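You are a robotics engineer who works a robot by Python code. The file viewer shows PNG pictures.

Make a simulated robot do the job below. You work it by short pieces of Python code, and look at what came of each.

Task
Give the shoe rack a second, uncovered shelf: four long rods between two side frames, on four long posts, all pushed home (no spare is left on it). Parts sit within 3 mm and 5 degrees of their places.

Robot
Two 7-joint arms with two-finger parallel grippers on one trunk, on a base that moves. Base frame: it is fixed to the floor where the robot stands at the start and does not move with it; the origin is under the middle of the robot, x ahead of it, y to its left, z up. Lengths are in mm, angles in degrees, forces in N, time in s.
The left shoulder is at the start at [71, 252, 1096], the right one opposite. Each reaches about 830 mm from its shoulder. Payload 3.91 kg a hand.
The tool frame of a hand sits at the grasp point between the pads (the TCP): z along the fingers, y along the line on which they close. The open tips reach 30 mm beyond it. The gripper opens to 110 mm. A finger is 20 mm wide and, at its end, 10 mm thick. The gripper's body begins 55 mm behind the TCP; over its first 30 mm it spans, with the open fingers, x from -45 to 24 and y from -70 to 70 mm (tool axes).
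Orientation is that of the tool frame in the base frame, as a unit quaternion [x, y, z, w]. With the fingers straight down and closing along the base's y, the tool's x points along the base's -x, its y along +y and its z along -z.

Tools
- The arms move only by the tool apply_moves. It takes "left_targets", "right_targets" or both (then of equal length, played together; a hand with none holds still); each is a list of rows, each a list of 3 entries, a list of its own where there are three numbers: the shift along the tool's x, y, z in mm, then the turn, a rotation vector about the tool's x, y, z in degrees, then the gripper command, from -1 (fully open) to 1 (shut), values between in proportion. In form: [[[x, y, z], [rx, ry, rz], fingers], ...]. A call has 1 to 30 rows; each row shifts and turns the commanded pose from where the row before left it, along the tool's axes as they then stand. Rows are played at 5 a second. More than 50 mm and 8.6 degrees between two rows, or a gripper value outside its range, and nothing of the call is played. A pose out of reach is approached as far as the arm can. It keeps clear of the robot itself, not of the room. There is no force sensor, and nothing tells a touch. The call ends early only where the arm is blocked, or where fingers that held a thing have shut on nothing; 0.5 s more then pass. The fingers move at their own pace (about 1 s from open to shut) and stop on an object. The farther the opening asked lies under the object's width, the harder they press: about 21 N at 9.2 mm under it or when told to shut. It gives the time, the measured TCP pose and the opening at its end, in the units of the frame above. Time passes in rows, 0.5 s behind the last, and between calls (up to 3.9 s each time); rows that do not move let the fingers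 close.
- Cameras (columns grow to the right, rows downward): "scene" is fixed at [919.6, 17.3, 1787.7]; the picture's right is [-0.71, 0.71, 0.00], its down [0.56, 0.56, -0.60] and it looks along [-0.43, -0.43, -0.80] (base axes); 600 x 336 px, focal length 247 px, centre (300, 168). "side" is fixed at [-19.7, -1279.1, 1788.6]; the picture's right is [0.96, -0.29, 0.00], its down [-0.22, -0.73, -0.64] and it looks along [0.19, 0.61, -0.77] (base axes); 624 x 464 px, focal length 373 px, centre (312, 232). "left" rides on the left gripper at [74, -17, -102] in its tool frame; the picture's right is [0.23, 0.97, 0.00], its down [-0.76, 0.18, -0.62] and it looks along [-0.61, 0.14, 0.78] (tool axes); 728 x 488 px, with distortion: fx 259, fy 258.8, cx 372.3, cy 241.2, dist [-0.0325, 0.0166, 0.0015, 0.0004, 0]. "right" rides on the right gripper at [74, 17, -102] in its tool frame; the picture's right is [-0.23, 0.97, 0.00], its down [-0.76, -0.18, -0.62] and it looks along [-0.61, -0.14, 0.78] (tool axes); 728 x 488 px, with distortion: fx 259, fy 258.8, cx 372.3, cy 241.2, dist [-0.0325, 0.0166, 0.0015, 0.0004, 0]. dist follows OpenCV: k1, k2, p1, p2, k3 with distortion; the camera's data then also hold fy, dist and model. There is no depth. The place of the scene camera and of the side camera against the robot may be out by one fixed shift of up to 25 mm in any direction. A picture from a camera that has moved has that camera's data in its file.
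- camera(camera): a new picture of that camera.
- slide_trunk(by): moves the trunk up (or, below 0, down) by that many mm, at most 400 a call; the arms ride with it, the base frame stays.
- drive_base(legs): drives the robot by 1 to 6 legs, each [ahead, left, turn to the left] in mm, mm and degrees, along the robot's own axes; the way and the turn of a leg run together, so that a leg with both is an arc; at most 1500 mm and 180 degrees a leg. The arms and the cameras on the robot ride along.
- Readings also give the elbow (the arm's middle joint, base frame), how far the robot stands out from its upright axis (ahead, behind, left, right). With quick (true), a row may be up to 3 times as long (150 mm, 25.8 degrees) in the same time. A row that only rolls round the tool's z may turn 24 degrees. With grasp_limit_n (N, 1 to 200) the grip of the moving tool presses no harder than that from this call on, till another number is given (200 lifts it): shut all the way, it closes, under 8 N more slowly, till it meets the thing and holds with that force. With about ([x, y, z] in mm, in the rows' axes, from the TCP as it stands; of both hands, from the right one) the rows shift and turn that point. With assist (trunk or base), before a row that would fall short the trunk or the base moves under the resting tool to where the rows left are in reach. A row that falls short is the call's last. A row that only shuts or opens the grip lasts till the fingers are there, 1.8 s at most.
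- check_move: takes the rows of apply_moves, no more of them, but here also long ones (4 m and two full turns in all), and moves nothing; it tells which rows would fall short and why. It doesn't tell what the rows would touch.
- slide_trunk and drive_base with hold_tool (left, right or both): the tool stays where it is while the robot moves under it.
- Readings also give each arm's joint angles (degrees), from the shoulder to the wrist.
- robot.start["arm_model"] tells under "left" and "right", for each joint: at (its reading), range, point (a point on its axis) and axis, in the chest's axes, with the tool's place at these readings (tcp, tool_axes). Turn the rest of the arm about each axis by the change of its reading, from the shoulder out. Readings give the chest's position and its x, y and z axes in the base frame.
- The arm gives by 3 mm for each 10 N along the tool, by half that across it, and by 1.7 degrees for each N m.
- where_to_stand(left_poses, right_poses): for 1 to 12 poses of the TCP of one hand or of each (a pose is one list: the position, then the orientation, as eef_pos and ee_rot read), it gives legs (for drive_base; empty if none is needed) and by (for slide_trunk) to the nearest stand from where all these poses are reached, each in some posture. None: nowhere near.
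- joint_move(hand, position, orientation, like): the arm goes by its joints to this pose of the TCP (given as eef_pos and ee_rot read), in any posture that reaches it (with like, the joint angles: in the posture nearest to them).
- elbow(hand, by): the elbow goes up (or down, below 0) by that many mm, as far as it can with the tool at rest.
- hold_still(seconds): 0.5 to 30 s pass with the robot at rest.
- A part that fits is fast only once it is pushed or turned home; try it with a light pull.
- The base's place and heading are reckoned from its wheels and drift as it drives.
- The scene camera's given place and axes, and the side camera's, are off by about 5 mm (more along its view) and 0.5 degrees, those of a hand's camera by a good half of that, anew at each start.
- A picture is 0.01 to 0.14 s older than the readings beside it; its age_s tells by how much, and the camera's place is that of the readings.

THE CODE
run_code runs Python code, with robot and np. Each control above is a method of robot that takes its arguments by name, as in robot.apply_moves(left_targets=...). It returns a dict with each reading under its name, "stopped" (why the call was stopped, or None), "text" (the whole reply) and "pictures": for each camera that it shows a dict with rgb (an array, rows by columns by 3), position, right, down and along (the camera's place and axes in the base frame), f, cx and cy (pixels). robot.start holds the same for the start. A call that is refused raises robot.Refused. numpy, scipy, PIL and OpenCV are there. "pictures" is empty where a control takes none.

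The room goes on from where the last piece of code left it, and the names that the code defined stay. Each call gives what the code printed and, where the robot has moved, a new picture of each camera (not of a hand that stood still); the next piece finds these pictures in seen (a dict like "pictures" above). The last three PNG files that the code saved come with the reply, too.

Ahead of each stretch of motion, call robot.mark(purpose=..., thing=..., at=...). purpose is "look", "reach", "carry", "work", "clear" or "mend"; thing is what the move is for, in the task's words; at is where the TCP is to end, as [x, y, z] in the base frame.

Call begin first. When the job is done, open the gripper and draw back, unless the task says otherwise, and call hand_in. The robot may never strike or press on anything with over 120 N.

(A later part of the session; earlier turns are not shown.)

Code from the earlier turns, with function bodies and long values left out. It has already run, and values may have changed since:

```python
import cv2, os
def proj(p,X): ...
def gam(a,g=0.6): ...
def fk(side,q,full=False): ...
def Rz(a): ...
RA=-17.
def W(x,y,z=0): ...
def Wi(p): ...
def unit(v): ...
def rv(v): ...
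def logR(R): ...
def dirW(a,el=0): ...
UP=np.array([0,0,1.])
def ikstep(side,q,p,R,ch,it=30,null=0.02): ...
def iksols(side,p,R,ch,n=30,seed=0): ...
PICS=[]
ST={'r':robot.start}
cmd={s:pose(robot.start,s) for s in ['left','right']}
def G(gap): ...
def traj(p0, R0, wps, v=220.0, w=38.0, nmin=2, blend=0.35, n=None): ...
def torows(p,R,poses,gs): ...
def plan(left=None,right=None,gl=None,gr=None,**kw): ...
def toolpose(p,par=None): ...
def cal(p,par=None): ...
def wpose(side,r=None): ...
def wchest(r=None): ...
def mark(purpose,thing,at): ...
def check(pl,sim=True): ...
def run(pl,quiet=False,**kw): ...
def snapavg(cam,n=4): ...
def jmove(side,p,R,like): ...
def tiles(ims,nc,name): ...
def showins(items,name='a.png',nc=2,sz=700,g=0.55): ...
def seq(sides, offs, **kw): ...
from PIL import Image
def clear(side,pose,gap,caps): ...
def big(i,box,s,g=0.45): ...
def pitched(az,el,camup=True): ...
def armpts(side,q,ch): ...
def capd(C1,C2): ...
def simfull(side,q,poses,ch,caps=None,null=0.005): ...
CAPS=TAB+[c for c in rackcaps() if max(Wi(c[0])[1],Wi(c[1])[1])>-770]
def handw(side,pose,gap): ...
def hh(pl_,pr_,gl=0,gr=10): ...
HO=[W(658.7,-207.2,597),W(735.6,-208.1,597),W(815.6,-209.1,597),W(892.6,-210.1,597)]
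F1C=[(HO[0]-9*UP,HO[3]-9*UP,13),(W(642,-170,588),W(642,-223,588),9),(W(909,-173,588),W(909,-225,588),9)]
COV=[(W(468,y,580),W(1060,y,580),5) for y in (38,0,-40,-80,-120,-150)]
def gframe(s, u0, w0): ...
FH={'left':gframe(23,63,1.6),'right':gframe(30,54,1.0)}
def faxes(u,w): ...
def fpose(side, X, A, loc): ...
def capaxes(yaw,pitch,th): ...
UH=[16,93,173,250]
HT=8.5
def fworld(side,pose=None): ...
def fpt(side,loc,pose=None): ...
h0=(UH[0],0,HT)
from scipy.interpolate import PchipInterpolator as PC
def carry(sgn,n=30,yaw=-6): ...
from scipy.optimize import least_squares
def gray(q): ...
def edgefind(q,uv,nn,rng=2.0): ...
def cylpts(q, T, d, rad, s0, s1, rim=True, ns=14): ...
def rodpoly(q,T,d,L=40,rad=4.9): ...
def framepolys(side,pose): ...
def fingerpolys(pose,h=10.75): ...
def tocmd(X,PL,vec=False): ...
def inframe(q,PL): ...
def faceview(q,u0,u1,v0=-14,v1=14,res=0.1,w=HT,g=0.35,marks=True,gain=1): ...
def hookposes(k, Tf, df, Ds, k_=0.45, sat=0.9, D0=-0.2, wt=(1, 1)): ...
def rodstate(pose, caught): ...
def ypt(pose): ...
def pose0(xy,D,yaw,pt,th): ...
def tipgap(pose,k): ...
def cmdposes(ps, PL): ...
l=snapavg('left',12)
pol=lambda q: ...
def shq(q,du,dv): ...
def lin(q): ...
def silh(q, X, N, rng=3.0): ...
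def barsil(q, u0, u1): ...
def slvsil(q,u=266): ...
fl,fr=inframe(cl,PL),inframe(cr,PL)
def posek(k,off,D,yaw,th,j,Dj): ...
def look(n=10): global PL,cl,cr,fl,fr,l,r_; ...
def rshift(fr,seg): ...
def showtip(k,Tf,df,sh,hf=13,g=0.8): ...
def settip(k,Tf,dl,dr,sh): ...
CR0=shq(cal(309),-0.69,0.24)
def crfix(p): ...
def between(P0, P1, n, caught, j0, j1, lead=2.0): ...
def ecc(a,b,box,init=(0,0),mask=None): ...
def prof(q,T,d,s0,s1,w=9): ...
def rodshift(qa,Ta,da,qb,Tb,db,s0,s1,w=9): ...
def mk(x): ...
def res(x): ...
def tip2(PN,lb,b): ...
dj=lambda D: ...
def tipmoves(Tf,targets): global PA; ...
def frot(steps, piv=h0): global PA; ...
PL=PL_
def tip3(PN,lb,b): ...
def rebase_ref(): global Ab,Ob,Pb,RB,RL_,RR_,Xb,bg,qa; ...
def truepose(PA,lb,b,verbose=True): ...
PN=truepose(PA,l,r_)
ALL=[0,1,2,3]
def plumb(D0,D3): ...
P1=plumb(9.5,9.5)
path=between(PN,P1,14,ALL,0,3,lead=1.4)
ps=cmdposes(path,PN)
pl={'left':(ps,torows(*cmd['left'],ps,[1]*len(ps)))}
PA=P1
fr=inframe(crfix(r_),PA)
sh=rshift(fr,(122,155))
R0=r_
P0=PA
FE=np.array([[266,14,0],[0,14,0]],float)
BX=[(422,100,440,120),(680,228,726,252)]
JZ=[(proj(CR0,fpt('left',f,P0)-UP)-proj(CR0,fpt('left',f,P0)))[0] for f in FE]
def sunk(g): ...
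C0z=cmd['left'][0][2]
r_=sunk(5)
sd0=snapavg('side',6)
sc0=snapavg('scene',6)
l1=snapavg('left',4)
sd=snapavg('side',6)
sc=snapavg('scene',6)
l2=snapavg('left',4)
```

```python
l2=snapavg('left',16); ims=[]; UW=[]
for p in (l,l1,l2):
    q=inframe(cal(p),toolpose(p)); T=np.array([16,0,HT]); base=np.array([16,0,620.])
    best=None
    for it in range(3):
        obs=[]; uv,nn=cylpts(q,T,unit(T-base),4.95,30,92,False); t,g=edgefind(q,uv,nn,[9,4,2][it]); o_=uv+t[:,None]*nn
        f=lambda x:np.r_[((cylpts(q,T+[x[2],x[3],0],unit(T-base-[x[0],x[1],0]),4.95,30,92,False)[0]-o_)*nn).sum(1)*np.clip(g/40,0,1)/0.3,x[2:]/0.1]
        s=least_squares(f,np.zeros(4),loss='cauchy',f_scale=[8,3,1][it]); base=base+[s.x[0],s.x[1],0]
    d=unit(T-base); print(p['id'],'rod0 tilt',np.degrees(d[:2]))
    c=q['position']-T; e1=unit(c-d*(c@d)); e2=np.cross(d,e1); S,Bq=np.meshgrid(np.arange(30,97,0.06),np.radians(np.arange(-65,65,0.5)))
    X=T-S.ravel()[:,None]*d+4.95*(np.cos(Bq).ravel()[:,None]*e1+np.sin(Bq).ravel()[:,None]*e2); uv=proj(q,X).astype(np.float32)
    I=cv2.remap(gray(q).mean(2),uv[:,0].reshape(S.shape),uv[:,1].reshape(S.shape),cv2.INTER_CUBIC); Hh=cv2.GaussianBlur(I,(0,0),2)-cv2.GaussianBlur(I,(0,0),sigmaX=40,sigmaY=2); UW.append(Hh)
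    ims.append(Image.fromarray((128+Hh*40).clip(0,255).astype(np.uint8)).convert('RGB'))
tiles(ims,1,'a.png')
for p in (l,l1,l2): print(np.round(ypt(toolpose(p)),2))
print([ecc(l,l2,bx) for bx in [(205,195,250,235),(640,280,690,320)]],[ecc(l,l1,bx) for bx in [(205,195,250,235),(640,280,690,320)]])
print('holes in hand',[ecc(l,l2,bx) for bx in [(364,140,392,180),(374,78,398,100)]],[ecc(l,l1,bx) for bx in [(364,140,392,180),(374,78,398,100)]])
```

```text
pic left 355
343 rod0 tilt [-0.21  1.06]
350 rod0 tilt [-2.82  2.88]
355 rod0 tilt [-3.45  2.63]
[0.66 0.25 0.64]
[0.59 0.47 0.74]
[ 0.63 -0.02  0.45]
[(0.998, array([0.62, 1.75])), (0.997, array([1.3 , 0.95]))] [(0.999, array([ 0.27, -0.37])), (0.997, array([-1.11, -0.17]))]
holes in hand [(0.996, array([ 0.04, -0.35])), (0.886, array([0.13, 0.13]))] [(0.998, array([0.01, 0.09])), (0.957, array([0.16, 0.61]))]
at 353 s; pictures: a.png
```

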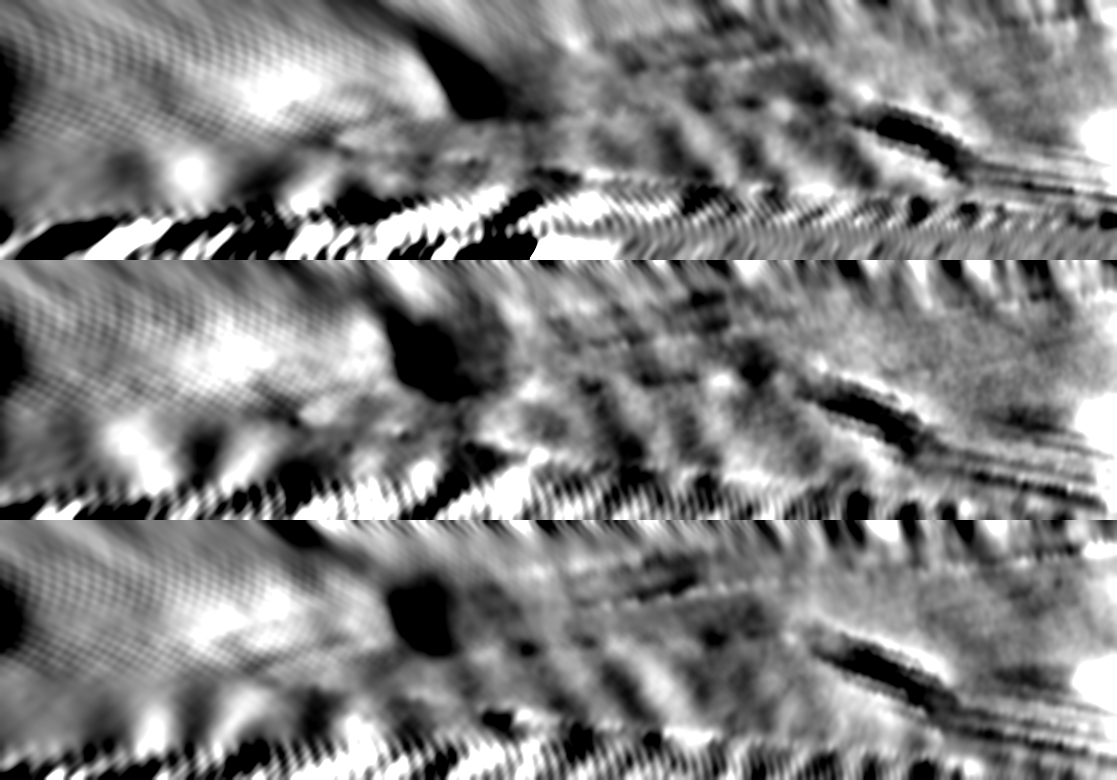

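```python
def unwrap(p,tilt0=(0,0),ref=None):
    q=inframe(cal(p),toolpose(p)); T=np.array([16,0,HT]); d=unit(np.array([np.tan(np.radians(tilt0[0])),np.tan(np.radians(tilt0[1])),-1])); n=unit(np.cross(T-q['position'],d)); x=np.zeros(2)
    for it in range(3):
        mod=lambda x:(T+n*x[1],unit(d+n*x[0]/57.3))
        uv,nn=cylpts(q,*mod(x),4.95,45,92,False); k=np.arange(14) if uv[0,0]>uv[14,0] else np.arange(14,28); t,g=edgefind(q,uv[k],nn[k],[12,4,2][it]); o_=uv[k]+t[:,None]*nn[k]
        x=least_squares(lambda x:np.r_[((cylpts(q,*mod(x),4.95,45,92,False)[0][k]-o_)*nn[k]).sum(1)/0.3,x[1]/0.5],x,loss='cauchy',f_scale=[8,3,1][it]).x
    T,d=mod(x); print(p['id'],x)
    c=q['position']-T; e1=unit(c-d*(c@d)); e2=np.cross(d,e1); S,Bq=np.meshgrid(np.arange(30,97,0.06),np.radians(np.arange(-65,65,0.5)))
    X=T-S.ravel()[:,None]*d+4.95*(np.cos(Bq).ravel()[:,None]*e1+np.sin(Bq).ravel()[:,None]*e2); uv=proj(q,X).astype(np.float32)
    I=cv2.remap(gray(q).mean(2),uv[:,0].reshape(S.shape),uv[:,1].reshape(S.shape),cv2.INTER_CUBIC); Hh=cv2.GaussianBlur(I,(0,0),2)-cv2.GaussianBlur(I,(0,0),sigmaX=40,sigmaY=2)
    return Image.fromarray((128+Hh*40).clip(0,255).astype(np.uint8)).convert('RGB')
tiles([unwrap(l,(0.1,0.5)),unwrap(l1,(0.2,0.5)),unwrap(l2,(-0.2,0.4))],1,'a.png')
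```

```text
343 [ 0.18 -0.62]
350 [ 0.29 -0.29]
355 [ 0.22 -0.11]
at 353 s; pictures: a.png
```

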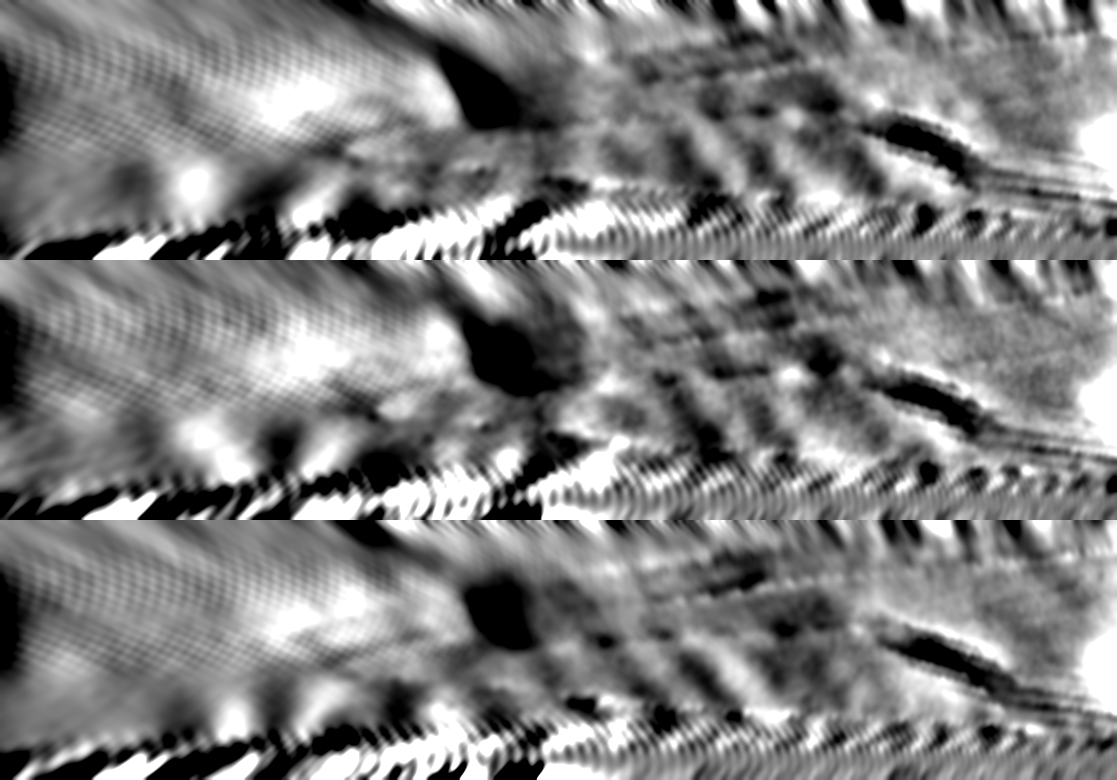

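```python
seq(['left'],[UP*1.5,UP*3],quiet=True); sunk(-3)
sd=snapavg('side',6); sc=snapavg('scene',6)
print('F1 side',[ecc(sd0,sd,bx) for bx in [(445,222,455,234),(415,226,445,234),(404,227,420,234)]],'scene',[ecc(sc0,sc,bx) for bx in [(290,220,302,234),(244,244,254,257)]])
l3=snapavg('left',4); print('frame in hand',ecc(l,l3,(372,22,388,52)),[ecc(l,l3,bx) for bx in [(205,195,250,235),(640,280,690,320)]])
tiles([big(sd0['id'],(375,205,465,240),9,0.5),big(sd['id'],(375,205,465,240),9,0.5),big(sc0['id'],(235,205,325,262),9,0.5),big(sc['id'],(235,205,325,262),9,0.5)],2,'a.png')
```

```text
pic right 356
cmd -4.0 sunk far, near [(0.998, -2.63, -0.19), (0.988, -4.17, 0.6)] read 1208.9
pic side 357
pic scene 358
F1 side [(0.991, array([-0.02,  0.02])), (0.999, array([-0.01, -0.  ])), (0.999, array([-0.1 , -0.02]))] scene [(0.998, array([-0.02, -0.01])), (0.988, array([0.01, 0.02]))]
pic left 359
frame in hand (0.998, array([ 0.13, -0.55])) [(0.999, array([0.37, 1.09])), (0.997, array([1.9 , 0.59]))]
at 354 s; pictures: scene, left, side, a.png
```

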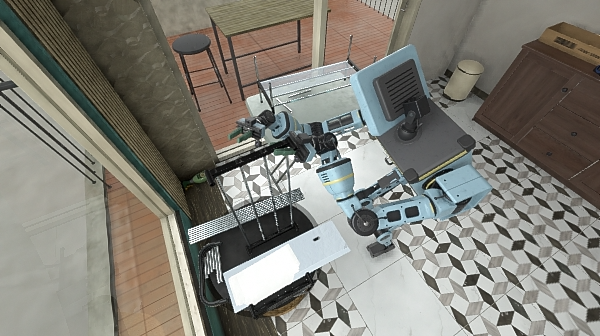

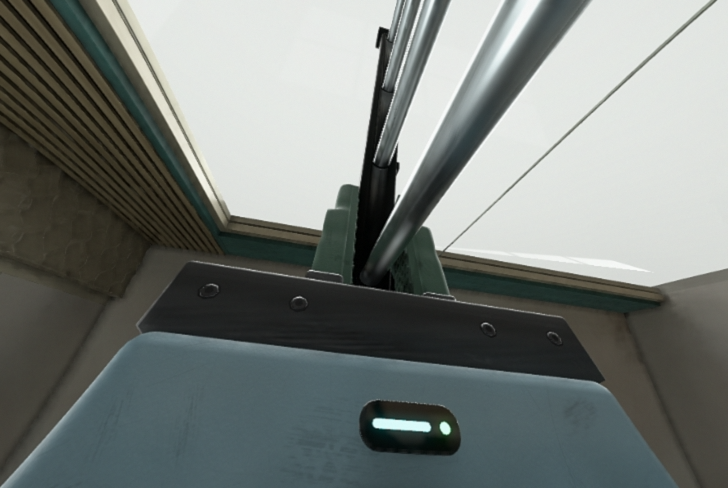

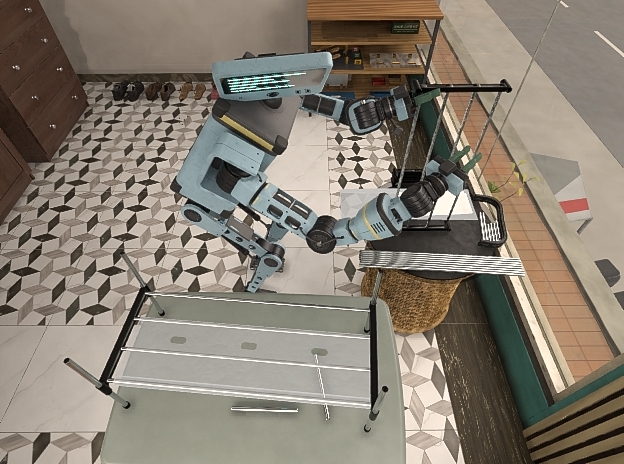

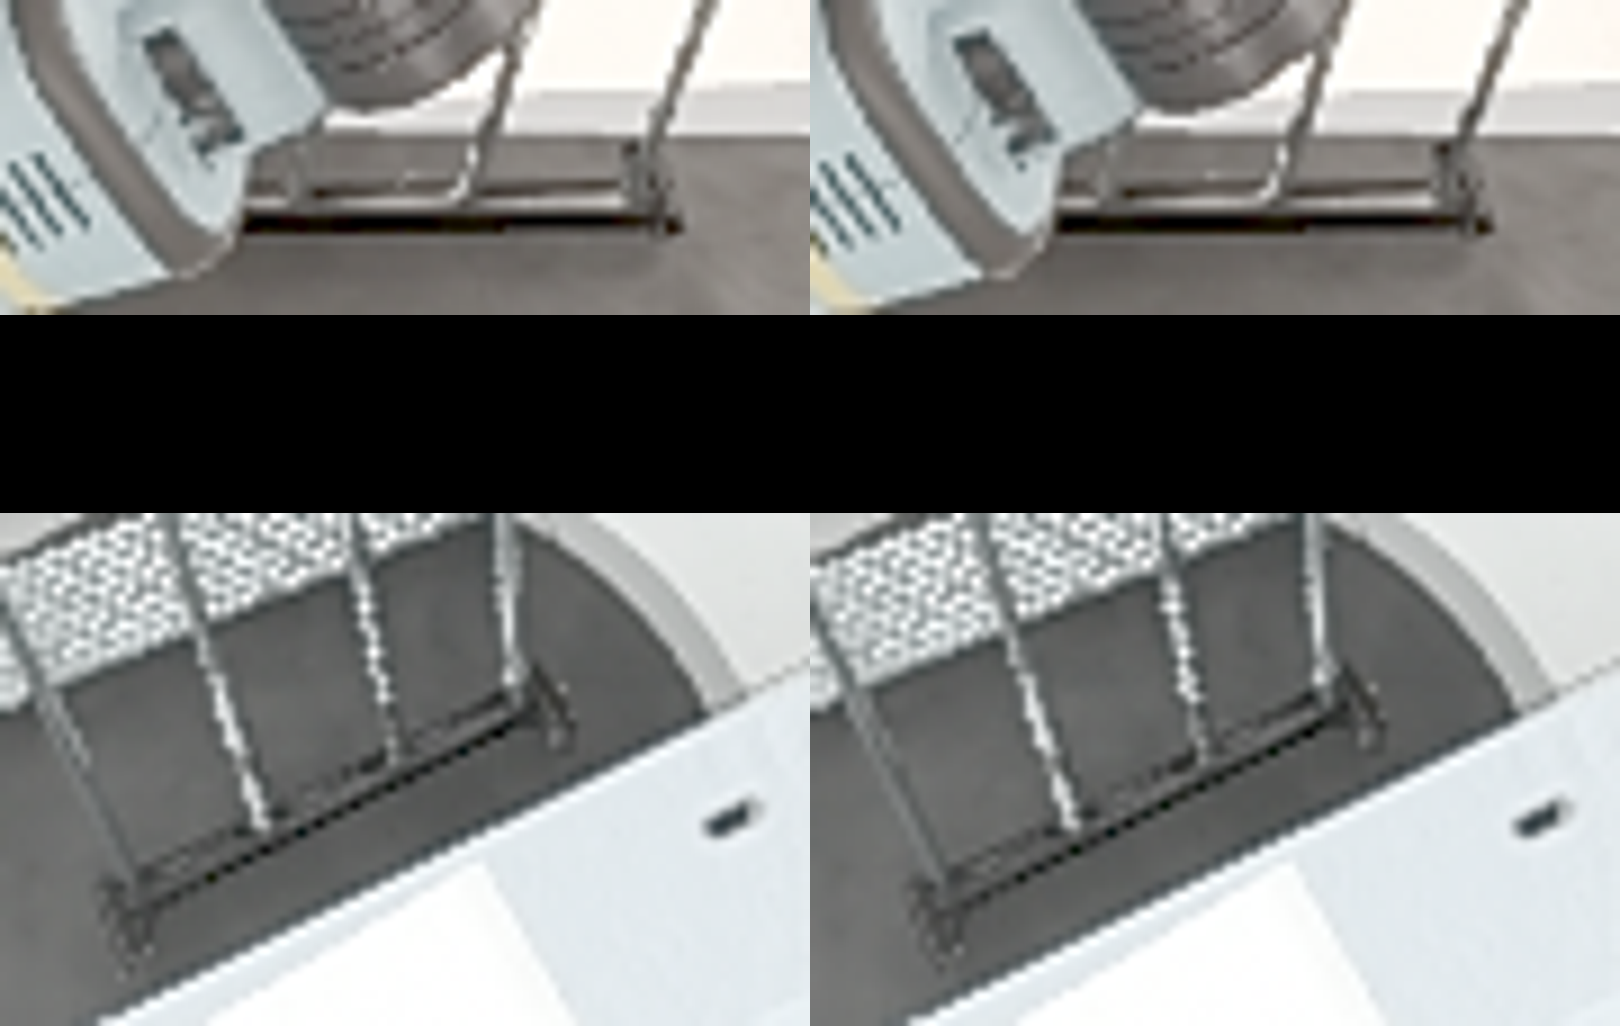

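```python
FH['right']=gframe(27,59,1.4)
A1=faxes(dirW(0.5),UP); GR=fpose('right',W(659.6,-211.6,596.7),A1,h0); print(Wi(GR[0]))
print([(np.round(Wi(a)),np.round(Wi(b)),r) for a,b,r in COV])
ch=wchest(); ql=np.array(ST['r']['left_joint angles'],float); qr=np.array(ST['r']['right_joint angles'],float)
SEAT=(cmd['left'][0]-UP*8.2,cmd['left'][1])
RODV=[(HO[k],fpt('left',[UH[k],0,HT],SEAT),5) for k in range(4)]
PRER=(GR[0]+W(-75,0,40),GR[1]); p0,R0_=cmd['right']
def rpath(n=30):
    T=[0,.2,.5,.8,1]; Xs=PC(T,[Wi(p0),[700,-385,1030],[620,-320,860],[597,-235,705],Wi(PRER[0])]); az=PC([0,.5,1],[35,12,0.5]); el=PC([0,.5,1],[20,-5,-27]); ro=PC([0,.08,.88,1],[0,10,172,180]); out=[]
    for t in np.linspace(0,1,n+1)[1:]:
        t=t+0.35*t*(1-t)*(2*t-1); R=pitched(float(az(t)),float(el(t)),False)@rv([0,0,float(ro(t))]); out.append((W(*Xs(t)),R))
    return out
ps=rpath(22); q_=qr.copy()
for p in ps:
    q_,e,el=ikstep('right',q_,*p,ch,null=0.005); print(np.round(Wi(p[0])),np.round(q_),np.round(Wi(el)),round(e,1),min(clear('right',p,36,RODV)),round(capd(armpts('right',q_,ch),CAPS)))
print(logR(ps[-1][1]@GR[1].T))
qg,i=simfull('right',q_,traj(*PRER,[GR]),ch,CAPS); print(np.round(qg),i)
for m,q_,el in iksols('right',*GR,ch,30)[:6]: print('   ',round(m),np.round(q_),np.round(Wi(el)))
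```

```text
[ 675.87 -211.46  603.22]
[(array([468.,  38., 580.]), array([1060.,   38.,  580.]), 5), (array([468.,  -0., 580.]), array([1060.,   -0.,  580.]), 5), (array([468., -40., 580.]), array([1060.,  -40.,  580.]), 5), (array([468., -80., 580.]), array([1060.,  -80.,  580.]), 5), (array([ 468., -120.,  580.]), array([1060., -120.,  580.]), 5), (array([ 468., -150.,  580.]), array([1060., -150.,  580.]), 5)]
[ 754. -407. 1111.] [ 90.  17. -10.  79.  86. -37. -40.] [ 357. -490.  866.] 0.0 153.7 125
[ 742. -403. 1095.] [ 87.  19. -12.  85.  80. -35. -28.] [ 343. -498.  851.] 0.0 148.5 109
[ 729. -398. 1076.] [ 83.  20. -13.  91.  72. -35. -14.] [ 329. -502.  835.] 0.0 143.4 97
[ 716. -393. 1056.] [ 79.  20. -12.  97.  63. -36.  -0.] [ 315. -498.  816.] 0.0 138.6 90
[ 702. -386. 1033.] [ 74.  18. -10. 102.  55. -39.  13.] [ 302. -484.  795.] 0.0 134.4 93
[ 687. -378. 1008.] [ 69.  14.  -7. 107.  47. -43.  24.] [ 289. -461.  772.] 0.0 131.2 109
[ 672. -369.  981.] [ 64.   9.  -4. 111.  41. -47.  34.] [ 272. -430.  749.] 0.0 122.4 135
[ 656. -358.  951.] [ 58.   3.  -2. 115.  35. -51.  43.] [ 253. -393.  730.] 0.0 113.4 153
[ 641. -346.  920.] [ 53.  -4.  -0. 119.  30. -53.  52.] [ 231. -351.  716.] 0.0 105.6 177
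[ 629. -333.  890.] [ 48. -11.   1. 120.  26. -54.  59.] [ 209. -308.  710.] 0.0 99.2 203
[ 620. -320.  860.] [ 44. -17.   2. 121.  23. -53.  67.] [ 190. -268.  712.] 0.0 84.5 228
[ 614. -305.  831.] [ 40. -22.   2. 120.  20. -51.  76.] [ 172. -237.  717.] 0.0 67.9 250
[ 608. -289.  801.] [ 36. -23.  -1. 119.  16. -47.  90.] [ 152. -228.  716.] 0.1 52.3 264
[ 603. -272.  772.] [ 32. -23.  -4. 116.  11. -43. 104.] [ 135. -224.  715.] 0.0 40.3 278
[ 600. -256.  745.] [ 30. -23.  -7. 114.   5. -39. 119.] [ 123. -221.  715.] 0.0 34.1 290
[ 598. -243.  722.] [ 29. -23.  -9. 111.  -0. -36. 132.] [ 116. -219.  716.] 0.0 31.9 300
[ 597. -234.  703.] [ 28. -23. -10. 108.  -5. -35. 144.] [ 114. -218.  716.] 0.0 30.5 305
[ 597. -227.  686.] [ 28. -23. -11. 105. -10. -34. 154.] [ 114. -217.  716.] 0.0 30.1 306
[ 597. -221.  672.] [ 28. -23. -12. 103. -14. -34. 162.] [ 115. -217.  716.] 0.1 30.3 306
[ 598. -217.  660.] [ 29. -23. -12. 101. -17. -34. 168.] [ 117. -217.  716.] 0.1 30.5 306
[ 599. -214.  651.] [ 29. -23. -12.  99. -19. -34. 172.] [ 119. -218.  716.] 4.2 30.2 305
[ 601. -211.  643.] [ 30. -23. -11.  98. -19. -34. 172.] [ 121. -218.  716.] 17.0 28.5 305
[-0.  0.  0.]
[ 45. -23.  -1.  75. -20. -24. 172.] {'m': 0, 'e': np.float64(40.4), 'c': 302, 's6': 24, 'dq': 12}
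    28 [  60.    5.  -50.   74.  -28.  -42. -120.] [ 252. -384.  728.]
    20 [  53.   -3.  -35.   74.  -30.  -36. -136.] [ 226. -338.  714.]
    14 [ 55.   0. -41.  74. 150.  39.  50.] [ 235. -356.  718.]
    5 [ 113.   -1. -142.   74.    4.  -57.  -43.] [ 417. -379.  934.]
    2 [ 115.   -3. -145.   74.    6.  -57.  -40.] [ 419. -371.  940.]
    0 [  45.  -21.   -9.   74.  -26.  -26. -172.] [ 201. -244.  723.]
at 354 s; pictures: none, as the robot has not moved
```

```python
def shelf_of(PLp,PRp):
    # shelf axes: a = ahead (along the frames), b = from the right frame to the left one, c = up side; centre on the near sleeves' line
    Ol,Al=fworld('left',PLp); Or,Ar=fworld('right',PRp); b=unit(Ol-Or); a=unit(Al[:,0]+Ar[:,0]); a=unit(a-b*(a@b)); return (Ol+Or)/2,np.c_[a,b,np.cross(a,b)]
C_,S_=shelf_of(SEAT,GR); REL={s:(S_.T@(p[0]-C_),S_.T@p[1]) for s,p in (('left',SEAT),('right',GR))}; print(Wi(C_),np.linalg.norm(fworld('left',SEAT)[0]-fworld('right',GR)[0]))
def hands(C,Sx): return {s:(C+Sx@p,Sx@R) for s,(p,R) in REL.items()}
def saxes(yaw,pitch,roll): return Rz(yaw+RA)@rv([0,-pitch,0])@rv([roll,0,0])
def turnpath(end,yaw,n=30,mid=(600,-200,985)):
    Xs=PC([0,.16,.55,1],[Wi(C_),Wi(C_)+[-5,0,45],mid,end]); ro=PC([0,.08,.2,.9,1],[90,90,83,5,0]); yw=PC([0,.15,1],[0.5,0.5,yaw]); Q=saxes(0.5,0,90).T@S_
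    return [hands(W(*Xs(t)),saxes(float(yw(t)),0,float(ro(t)))@rv(logR(Q)*(1-t))) for t in np.linspace(0,1,n+1)[1:]]
TPth=turnpath((570,-175,1120),-10)
qq,i=simfull('left',ql,[h['left'] for h in TPth],ch,CAPS); print('left',np.round(qq),i)
for m,q_,el in iksols('right',*GR,ch,40):
    if m>3: qq,i=simfull('right',q_,[h['right'] for h in TPth],ch,CAPS); print(np.round(q_),'->',np.round(qq),i)
for s in ('left','right'):
    for m,q_,el in iksols(s,*TPth[-1][s],ch,40)[:14:2]: print('   end',s,round(m),np.round(q_),np.round(Wi(el)))
```

```text
[ 644.26 -211.03  900.11] 623.825887315489
left [ 82.   5.  -8. 132. -24. -93.  99.] {'m': 11, 'e': np.float64(0.1), 'c': 481, 's6': 82, 'dq': 3}
[ 81.  13. -86.  74. -18. -52. -89.] -> [ 161.   52. -111.  132.   24. -101. -172.] {'m': 0, 'e': np.float64(0.0), 'c': 72, 's6': 53, 'dq': 7}
[  60.    5.  -50.   74.  -28.  -42. -120.] -> [ 161.   52. -111.  132.   24. -101. -172.] {'m': 0, 'e': np.float64(0.1), 'c': 31, 's6': 44, 'dq': 10}
[  53.   -3.  -35.   74.  -30.  -36. -136.] -> [ 161.   52. -111.  132.   24. -101. -172.] {'m': 0, 'e': np.float64(0.1), 'c': 30, 's6': 39, 'dq': 10}
[ 55.   0. -41.  74. 150.  39.  50.] -> [ 91.  28. -27. 132. 163. 105. -55.] {'m': 0, 'e': np.float64(0.0), 'c': 29, 's6': 41, 'dq': 6}
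[ 49.  -9. -25.  74. 150.  32.  32.] -> [ 89.  25. -25. 132. 161. 105. -58.] {'m': 3, 'e': np.float64(0.0), 'c': 50, 's6': 35, 'dq': 5}
[ 113.   -1. -142.   74.    4.  -57.  -43.] -> [ 170.   49. -121.  132.   27.  -98. -166.] {'m': 0, 'e': np.float64(0.1), 'c': 191, 's6': 58, 'dq': 8}
   end left 12 [ 81.  -5.  -2. 132. 152.  88. -91.] [431.  70. 814.]
   end left 12 [  96.   39.  -34.  132.   -4. -103.  138.] [457. 300. 915.]
   end left 12 [ 82.   5.  -8. 132. -24. -93.  99.] [445. 127. 818.]
   end left 9 [ -11.  127.   60.  132. -155.   92.   11.] [ 388.  363. 1167.]
   end left 4 [ 84.  14. -13. 132. 160.  96. -72.] [453. 175. 831.]
   end left 2 [ -12.  127.   62.  132.   24.  -93. -170.] [ 390.  365. 1161.]
   end left 0 [ 139.   57.  -86.  132. -164.   99.   -7.] [ 421.  371. 1076.]
   end right 12 [ 83.   9. -14. 132. -29. -97. 105.] [ 351. -441.  826.]
   end right 12 [ 82.   5. -12. 132. 149.  95. -79.] [ 354. -418.  820.]
   end right 12 [ 82.   1. -10. 132. -33. -93.  98.] [ 356. -398.  817.]
   end right 12 [  -9.  131.   58.  132. -152.   98.   15.] [ 231. -610. 1183.]
   end right 6 [ 104.   42.  -45.  132.   -4. -109.  145.] [ 308. -599.  948.]
   end right 2 [ 90.  26. -26. 132. 162. 105. -57.] [ 335. -530.  871.]
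   end right 0 [  11.  147.   33.  132. -143.   86.   34.] [ 203. -540. 1276.]
at 354 s; pictures: none, as the robot has not moved
```

```python
sol=[x for x in iksols('right',*GR,ch,150,seed=3) if x[1][5]>0 and x[1][4]>100]
for m,q_,el in sol[:8]: print(round(m),np.round(q_),np.round(Wi(el)))
QG=ikstep('right',[50,-7,-28,74,150,33,35],*GR,ch,null=0)[0]
for end,mid,yaw in [((600,-60,1120),(620,-130,985),-10),((620,-100,1120),(630,-150,985),-10),((640,-60,1120),(640,-120,985),-10),((640,-20,1120),(640,-90,985),-10),((640,-60,1120),(640,-120,985),0)]:
    TPth=turnpath(end,yaw,mid=mid); print(end,yaw)
    for s,q0 in (('left',ql),('right',QG)):
        q_=q0.copy(); Q=[];E=[]
        for h in TPth: q_,e,el=ikstep(s,q_,*h[s],ch,null=0.005); Q.append(q_); E.append([*Wi(el),capd(armpts(s,q_,ch),CAPS),e])
        Q=np.array(Q);E=np.array(E); print('  ',s,np.round(Q[-1]),'min',np.round(Q.min(0)),'max',np.round(Q.max(0)),'elbow',np.round(E[-1,:3]),'clear',round(E[:,3].min()),'err',round(E[:,4].max(),1))
```

```text
13 [ 48. -10. -24.  74. 150.  32.  30.] [ 211. -298.  712.]
9 [ 67.  10. -64.  74. 155.  46.  72.] [ 279. -413.  749.]
7 [ 46. -16. -15.  74. 152.  29.  18.] [ 204. -267.  717.]
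6 [ 74.  12. -75.  74. 158.  50.  82.] [ 303. -430.  772.]
5 [ 46. -18. -13.  74. 153.  28.  14.] [ 203. -259.  719.]
5 [ 76.  13. -78.  74. 159.  50.  84.] [ 310. -433.  778.]
4 [ 77.  13. -79.  74. 160.  51.  85.] [ 312. -434.  781.]
2 [ 81.  13. -86.  74. 162.  52.  90.] [ 325. -439.  795.]
(600, -60, 1120) -10
   left [ 80.  17.   9. 127.  -4. -85.  96.] min [ 75.  -4. -56.  89. -36. -88.  56.] max [116.  20.   9. 131.  -4. -82.  96.] elbow [439. 204. 819.] clear 481 err 0.0
   right [ 95.   8. -38. 122. 144. 109. -58.] min [ 50.  -7. -38.  77. 144.  36. -58.] max [ 95.  15. -28. 123. 155. 109.  34.] elbow [ 386. -428.  876.] clear 115 err 0.0
(620, -100, 1120) -10
   left [ 82.  14.   2. 124. -11. -83.  99.] min [ 78.  -4. -56.  89. -36. -87.  56.] max [116.  18.   2. 127. -11. -81.  99.] elbow [447. 181. 823.] clear 481 err 0.0
   right [ 95.  14. -36. 120. 152. 105. -54.] min [ 50.  -7. -36.  77. 151.  36. -54.] max [ 95.  19. -28. 121. 155. 105.  34.] elbow [ 376. -465.  881.] clear 96 err 0.0
(640, -60, 1120) -10
   left [ 82.  18.   7. 119.  -5. -79.  98.] min [ 77.  -4. -56.  89. -36. -86.  56.] max [116.  21.   7. 125.  -5. -77.  98.] elbow [445. 207. 828.] clear 481 err 0.0
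   right [ 96.   7. -38. 114. 146. 103. -54.] min [ 50.  -7. -38.  77. 146.  36. -54.] max [ 96.  13. -28. 116. 155. 103.  34.] elbow [ 391. -426.  883.] clear 128 err 0.0
(640, -20, 1120) -10
   left [ 81.  22.  12. 118.   1. -77.  96.] min [ 75.  -4. -56.  89. -36. -85.  56.] max [116.  25.  12. 126.   1. -75.  96.] elbow [440. 231. 829.] clear 481 err 0.0
   right [ 96.   1. -40. 111. 140. 104. -55.] min [ 50.  -7. -41.  77. 140.  36. -55.] max [ 96.   7. -28. 113. 155. 104.  34.] elbow [ 397. -387.  882.] clear 158 err 0.0
(640, -60, 1120) 0
   left [ 80.  16.   5. 128. -17. -88.  99.] min [ 76.  -4. -56.  89. -36. -88.  56.] max [116.  21.   5. 129. -17. -82.  99.] elbow [441. 197. 819.] clear 481 err 0.0
   right [ 97.  10. -36. 108. 157.  90. -51.] min [ 50.  -7. -37.  77. 150.  36. -51.] max [ 97.  14. -28. 111. 157.  90.  34.] elbow [ 389. -440.  888.] clear 120 err 0.0
at 354 s; pictures: none, as the robot has not moved
```

```python
def fkW(side,q,ch): p,R=fk(side,q)[:2]; return ch[0]+ch[1]@p,ch[1]@R
for off in [(-75,0,40),(-90,-10,75),(-110,-20,100)]:
    PJ=(GR[0]+W(*off),GR[1]); qj,_=simfull('right',QG,traj(*GR,[PJ],n=10),ch); print(off,np.round(qj))
    out=[]
    for f in np.linspace(0,1,13):
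        q_=qr+(qj-qr)*f; p=fkW('right',q_,ch); out.append([*Wi(p[0]),min(clear('right',p,30,RODV)),min(clear('right',p,30,CAPS)),capd(armpts('right',q_,ch),CAPS+RODV),handw('right',p,30)[:,2].min()])
    print(np.round(out).astype(int).T)
```

```text
(-75, 0, 40) [ 38.  -3. -32.  98. 152.  45.  31.]
[[ 766  768  768  766  763  758  750  738  722  701  674  641  601]
 [-410 -393 -378 -365 -354 -343 -332 -319 -305 -287 -265 -240 -211]
 [1126 1098 1069 1036 1001  962  920  875  827  779  731  685  643]
 [ 162  146  120   87   62   46   33   35   34   12   16   -2   27]
 [ 199  222  234  221  215  218  226  241  261  283  296  321  350]
 [ 143  136  133  134  139  127  110  100   99  106  121  143  169]
 [ 976  945  920  888  851  818  788  760  736  715  689  655  621]]
(-90, -10, 75) [ 37.  -1. -32. 107. 155.  51.  27.]
[[ 766  765  762  758  753  746  737  724  708  687  660  626  586]
 [-410 -393 -379 -367 -357 -348 -339 -327 -314 -297 -275 -250 -221]
 [1126 1103 1078 1050 1018  982  943  900  855  808  762  718  678]
 [ 162  145  120   86   63   49   40   46   40   26   27    9   39]
 [ 199  221  238  225  221  224  231  246  264  283  290  310  339]
 [ 143  135  131  131  136  130  116  109  110  120  137  159  185]
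 [ 976  948  927  896  862  831  804  779  758  740  720  687  656]]
(-110, -20, 100) [ 36.   1. -32. 114. 157.  56.  25.]
[[ 766  763  757  751  743  734  723  710  692  670  642  607  566]
 [-410 -394 -380 -369 -360 -352 -344 -334 -321 -305 -285 -260 -231]
 [1126 1106 1084 1058 1029  996  958  917  874  828  783  741  703]
 [ 162  145  120   87   66   53   49   59   48   43   38   27   59]
 [ 199  220  239  228  224  227  234  249  265  281  284  300  329]
 [ 143  134  129  129  132  134  123  119  124  136  155  179  205]
 [ 976  950  930  900  868  840  813  791  772  757  740  710  681]]
at 354 s; pictures: none, as the robot has not moved
```

```python
for off,az in [((-150,-20,110),0),((-150,-50,110),-10),((-170,-20,130),0),((-170,-50,130),-10),((-140,-70,140),-15),((-190,-30,120),-5)]:
    PJ=(GR[0]+W(*off),Rz(az)@GR[1]); qj,_=simfull('right',QG,traj(*GR,[PJ],n=10),ch); out=[]
    for f in np.linspace(0,1,25):
        q_=qr+(qj-qr)*f; p=fkW('right',q_,ch); out.append([min(clear('right',p,30,RODV)),min(clear('right',p,30,CAPS)),capd(armpts('right',q_,ch),CAPS+RODV),handw('right',p,30)[:,2].min(),hh(SEAT,p,21,30)])
    print(off,az,np.round(qj),np.round(np.min(out,0)),'elbow',np.round(Wi(ikstep('right',qj,*PJ,ch,null=0)[2])))
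sd=snapavg('side',2); sc=snapavg('scene',2)
tiles([big(sd['id'],(150,130,400,330),4,0.7),big(sc['id'],(270,90,520,290),4,0.7)],2,'a.png')
```

```text
(-150, -20, 110) 0 [ 30.   3. -34. 122. 155.  58.  25.] [ 45. 199. 126. 691.  92.] elbow [  94. -350.  687.]
(-150, -50, 110) -10 [ 27.  -2. -30. 122. 146.  59.  28.] [ 52. 199. 127. 691.  94.] elbow [  85. -322.  689.]
(-170, -20, 130) 0 [ 28.   3. -35. 128. 154.  62.  23.] [ 53. 199. 125. 711.  85.] elbow [  83. -348.  688.]
(-170, -50, 130) -10 [ 26.  -2. -31. 128. 146.  63.  26.] [ 52. 199. 129. 711.  87.] elbow [  73. -322.  689.]
(-140, -70, 140) -15 [ 31.  -4. -28. 124. 145.  66.  27.] [ 50. 199. 124. 721.  73.] elbow [ 107. -313.  690.]
(-190, -30, 120) -5 [ 22.   1. -34. 129. 147.  60.  26.] [ 55. 199. 126. 701.  87.] elbow [  52. -332.  691.]
pic side 360
pic scene 361
at 354 s; pictures: a.png
```

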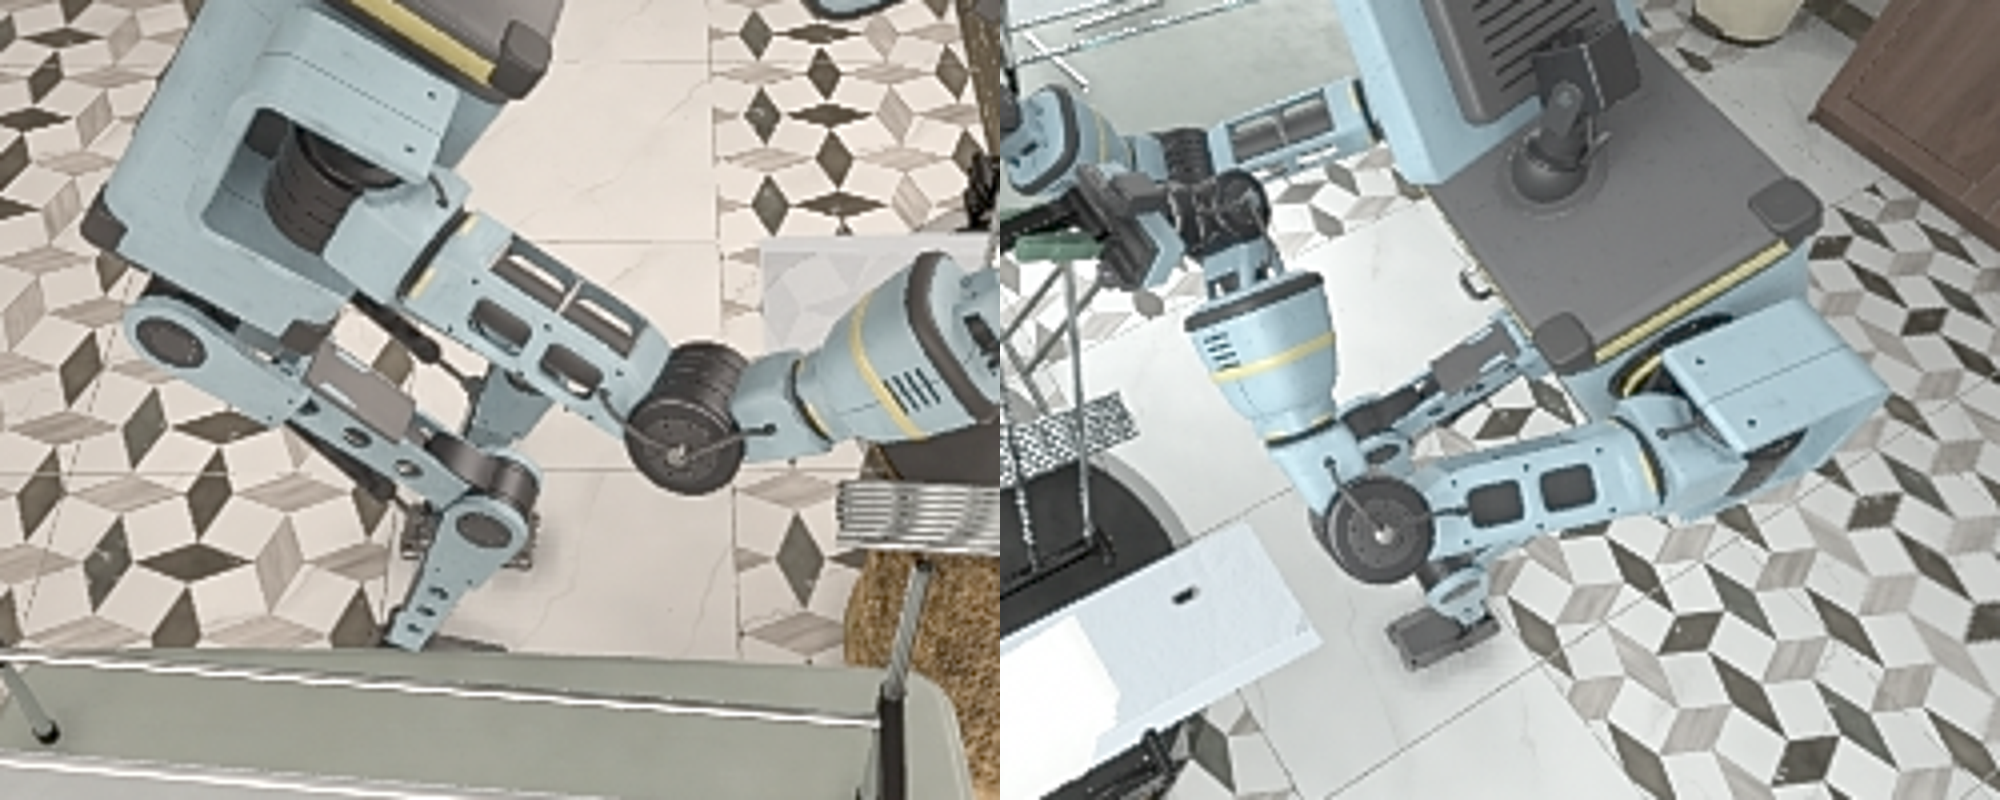

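```python
PJ=(GR[0]+W(-130,-40,100),Rz(-8)@GR[1]); qj,_=simfull('right',QG,traj(*GR,[PJ],n=10),ch); print(np.round(qj))
for X,az,el,ro in [((660,-400,1000),20,0,0),((650,-390,950),15,-5,0),((640,-380,920),15,-10,-20),((640,-380,950),20,0,-30),((620,-370,900),15,-5,-40)]:
    PM=(W(*X),pitched(az,el,False)@rv([0,0,ro])); tr=traj(*cmd['right'],[PM]); qm,i=simfull('right',qr,tr,ch,CAPS); out=[]; L=[]
    for f in np.linspace(0,1,25):
        q_=qm+(qj-qm)*f; p=fkW('right',q_,ch); L.append(p[0]); out.append([min(clear('right',p,30,RODV)),min(clear('right',p,30,CAPS)),capd(armpts('right',q_,ch),CAPS+RODV),handw('right',p,30)[:,2].min(),hh(SEAT,p,21,30)])
    print(X,az,el,ro,np.round(qm),i,min(hh(SEAT,p,21,30) for p in tr),np.round(np.min(out,0)),round(np.linalg.norm(np.diff(L,axis=0),axis=1).sum()))
```

```text
[ 30.  -2. -30. 117. 148.  57.  28.]
(660, -400, 1000) 20 0 0 [ 69.  28. -13. 113.  43. -46.   2.] {'m': 31, 'e': np.float64(0.1), 'c': 54, 's6': 36, 'dq': 16} 117 [ 66. 218.  51. 681.  45.] 431
(650, -390, 950) 15 -5 0 [ 63.  24. -13. 117.  31. -51.   6.] {'m': 27, 'e': np.float64(0.1), 'c': 62, 's6': 35, 'dq': 16} 115 [ 55. 221.  64. 681.  47.] 427
(640, -380, 920) 15 -10 -20 [ 62.  28. -18. 119.  29. -52.  -8.] {'m': 25, 'e': np.float64(0.1), 'c': 47, 's6': 37, 'dq': 12} 117 [ 49. 196.  47. 681.  53.] 429
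(640, -380, 950) 20 0 -30 [ 61.  28. -14. 117.  38. -41. -26.] {'m': 27, 'e': np.float64(0.0), 'c': 47, 's6': 36, 'dq': 10} 119 [ 65. 183.  47. 681.  58.] 391
(620, -370, 900) 15 -5 -40 [ 54.  27. -17. 122.  24. -44. -28.] {'m': 22, 'e': np.float64(0.0), 'c': 51, 's6': 36, 'dq': 10} 119 [ 63. 172.  55. 681.  68.] 397
at 354 s; pictures: none, as the robot has not moved
```

```python
mark('work','side frame onto the long rods',SEAT[0]); seq(['left'],[-UP*3,-UP*7,-UP*11,-UP*13,-UP*13,-UP*8.2],quiet=True); sunk(3.5)
PJ=(GR[0]+W(-150,-50,110),Rz(-10)@GR[1]); qj,_=simfull('right',QG,traj(*GR,[PJ],n=10),ch)
mark('reach','side frame',GR[0]); jmove('right',*PJ,qj)
r_=snapavg('right',6); l=snapavg('left',6); print('frame in hand',ecc(PICS[343],l,(372,22,388,52)))
Image.fromarray(gam(r_['rgb'],0.5)).resize((1456,976),Image.BICUBIC).save('b.png')
```

```text
pic right 362
cmd 4.2 sunk far, near [(0.998, 4.5, 0.36), (0.971, 4.57, 0.18)] read 1200.8
aim error [-0.01  0.56  0.1 ]
t 358.4 stopped: None | base [ 52.39 -88.19] -9.7 chest [ 121.7  -100.14 1032.9 ] trunk [-281.0, 233.0]
  left room [ 679.82 -209.58 1200.9 ] off cmd [-0.78  0.43  2.21] [-0.16, -0.11, 0.08] gap 21.5 q [113  -2 -58  90 -36 -82  59] elbow [497.  52. 965.]
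  right room [ 525.86 -260.89  713.32] off cmd [0. 0. 0.] [0.0, 0.0, 0.0] gap 30.0 q [ 28  -2 -30 122 146  60  28] elbow [  86. -322.  684.]
pic right 363
pic left 364
frame in hand (0.998, array([ 0.13, -0.52]))
at 358 s; pictures: scene, right, left, side, b.png
```

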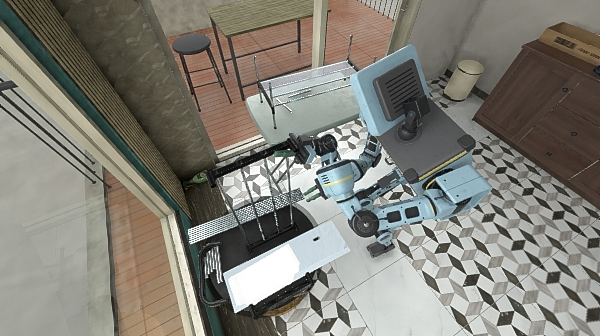

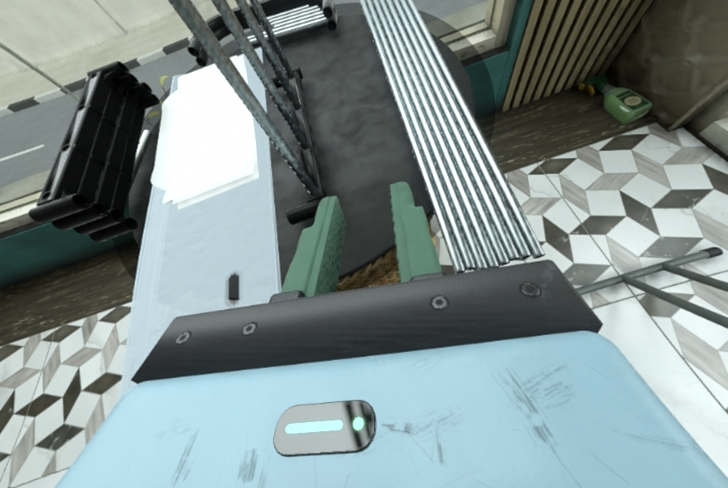

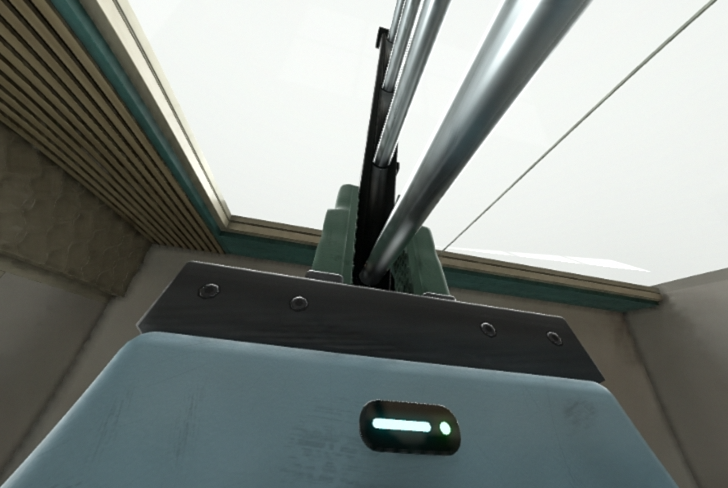

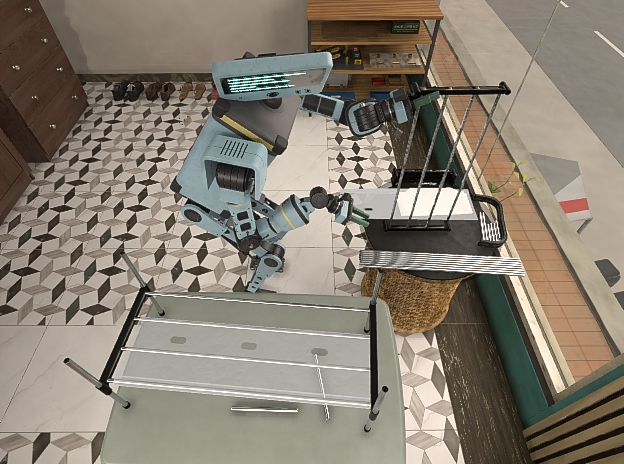

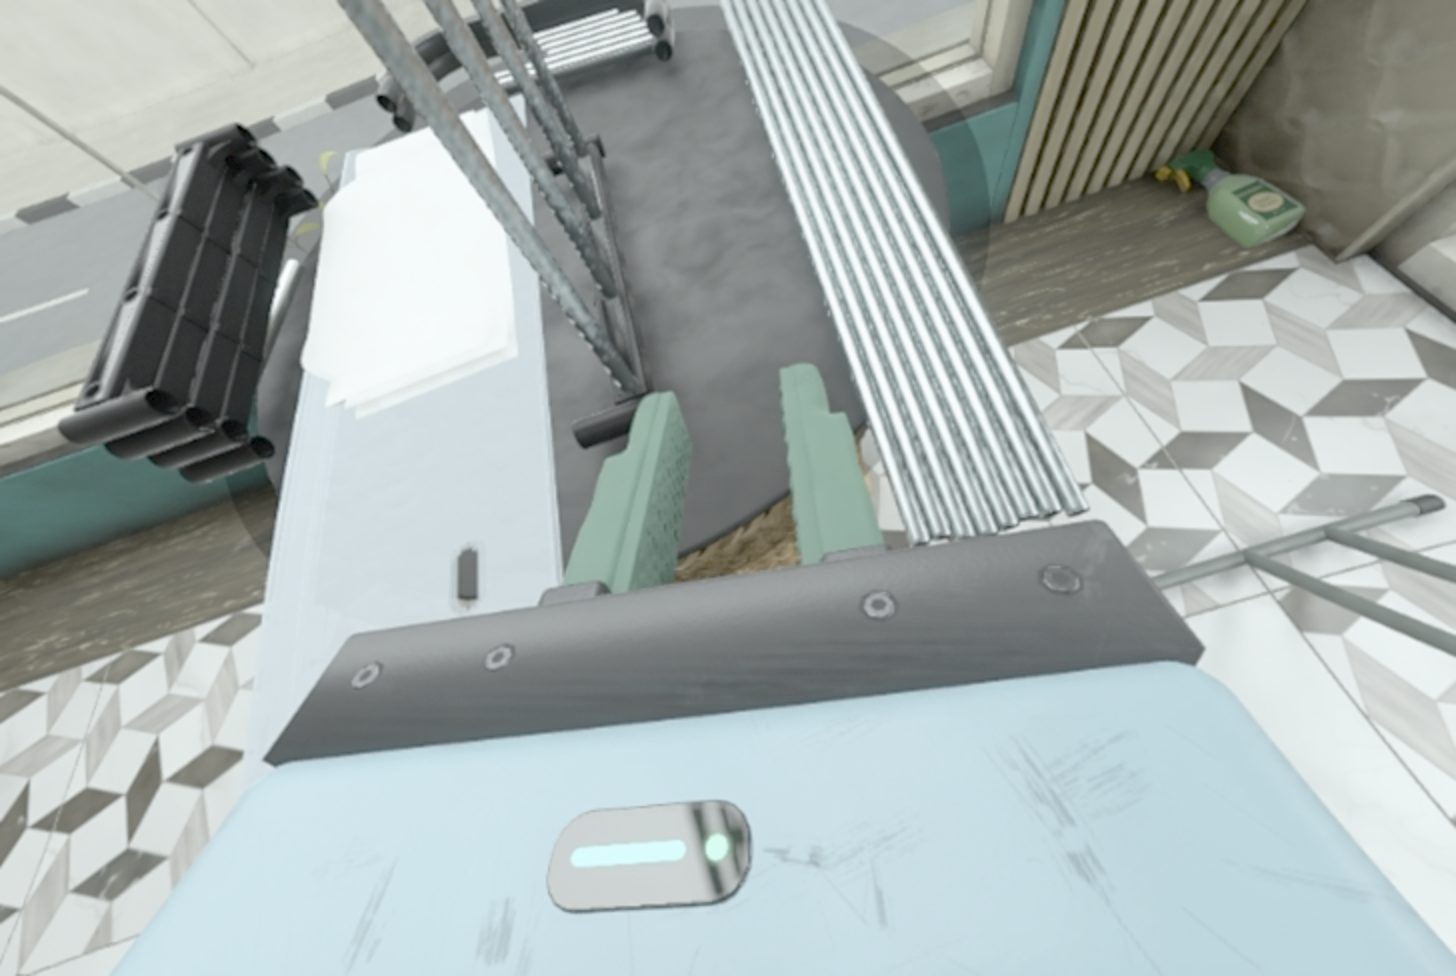

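```python
rA=r_; PRER=(GR[0]+W(-52,0,26),GR[1])
pl=plan(right=[PRER],gr=G(36),v=150); print(min(min(clear('right',p,36,RODV+F1C+COV)) for p in pl['right'][0])); assert check(pl); run(pl)
r_=snapavg('right',8)
SV=(14.2,-35.8)
def fmodel(O,A,q,sgn):
    f=lambda x:O+np.array(x,float)@A.T; out=[f([[8,10,HT],[258,10,HT],[258,-10,HT],[8,-10,HT],[8,10,HT]])]
    for u in (0,266):
        a,b=f([u,SV[0]*sgn,0]),f([u,SV[1]*sgn,0]); d=unit(a-b); out+=[rodpoly(q,a,d,50,8.4),rodpoly(q,b,-d,50,8.4)]
    return out+[rodpoly(q,f([u,0,HT]),-A[:,2],40) for u in UH]
O1=W(659.6,-211.6,596.7)-A1@np.array(h0)
pol=lambda q:fmodel(O1,A1,q,-1)
showins([(r_,O1+A1@[15,5,5],55,pol),(r_,O1+A1@[220,5,5],45,pol),(rA,O1+A1@[15,5,5],35,pol),(rA,O1+A1@[220,5,5],35,pol)],'a.png',2,750,0.45)
```

```text
10.1
   sim right 5 [ 624. -211.  629.] q [ 42.  -4. -31.  91. 152.  41.  32.] err 0.0 elbow [ 168. -325.  696.]
check: 6 rows; every row is in reach
t 360.1 stopped: None | base [ 52.37 -88.09] -9.7 chest [ 121.68 -100.04 1032.9 ] trunk [-281.0, 233.0]
  left room [ 679.79 -209.53 1200.9 ] off cmd [-0.81  0.48  2.21] [-0.16, -0.11, 0.08] gap 21.5 q [113  -2 -58  90 -36 -82  59] elbow [497.  52. 965.]
  right room [ 625.   -211.93  629.52] off cmd [ 1.13 -0.47  0.3 ] [0.07, -0.15, -0.32] gap 35.7 q [ 42  -5 -30  91 151  41  32] elbow [ 165. -321.  694.]
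pic right 365
at 360 s; pictures: scene, right, side, a.png
```

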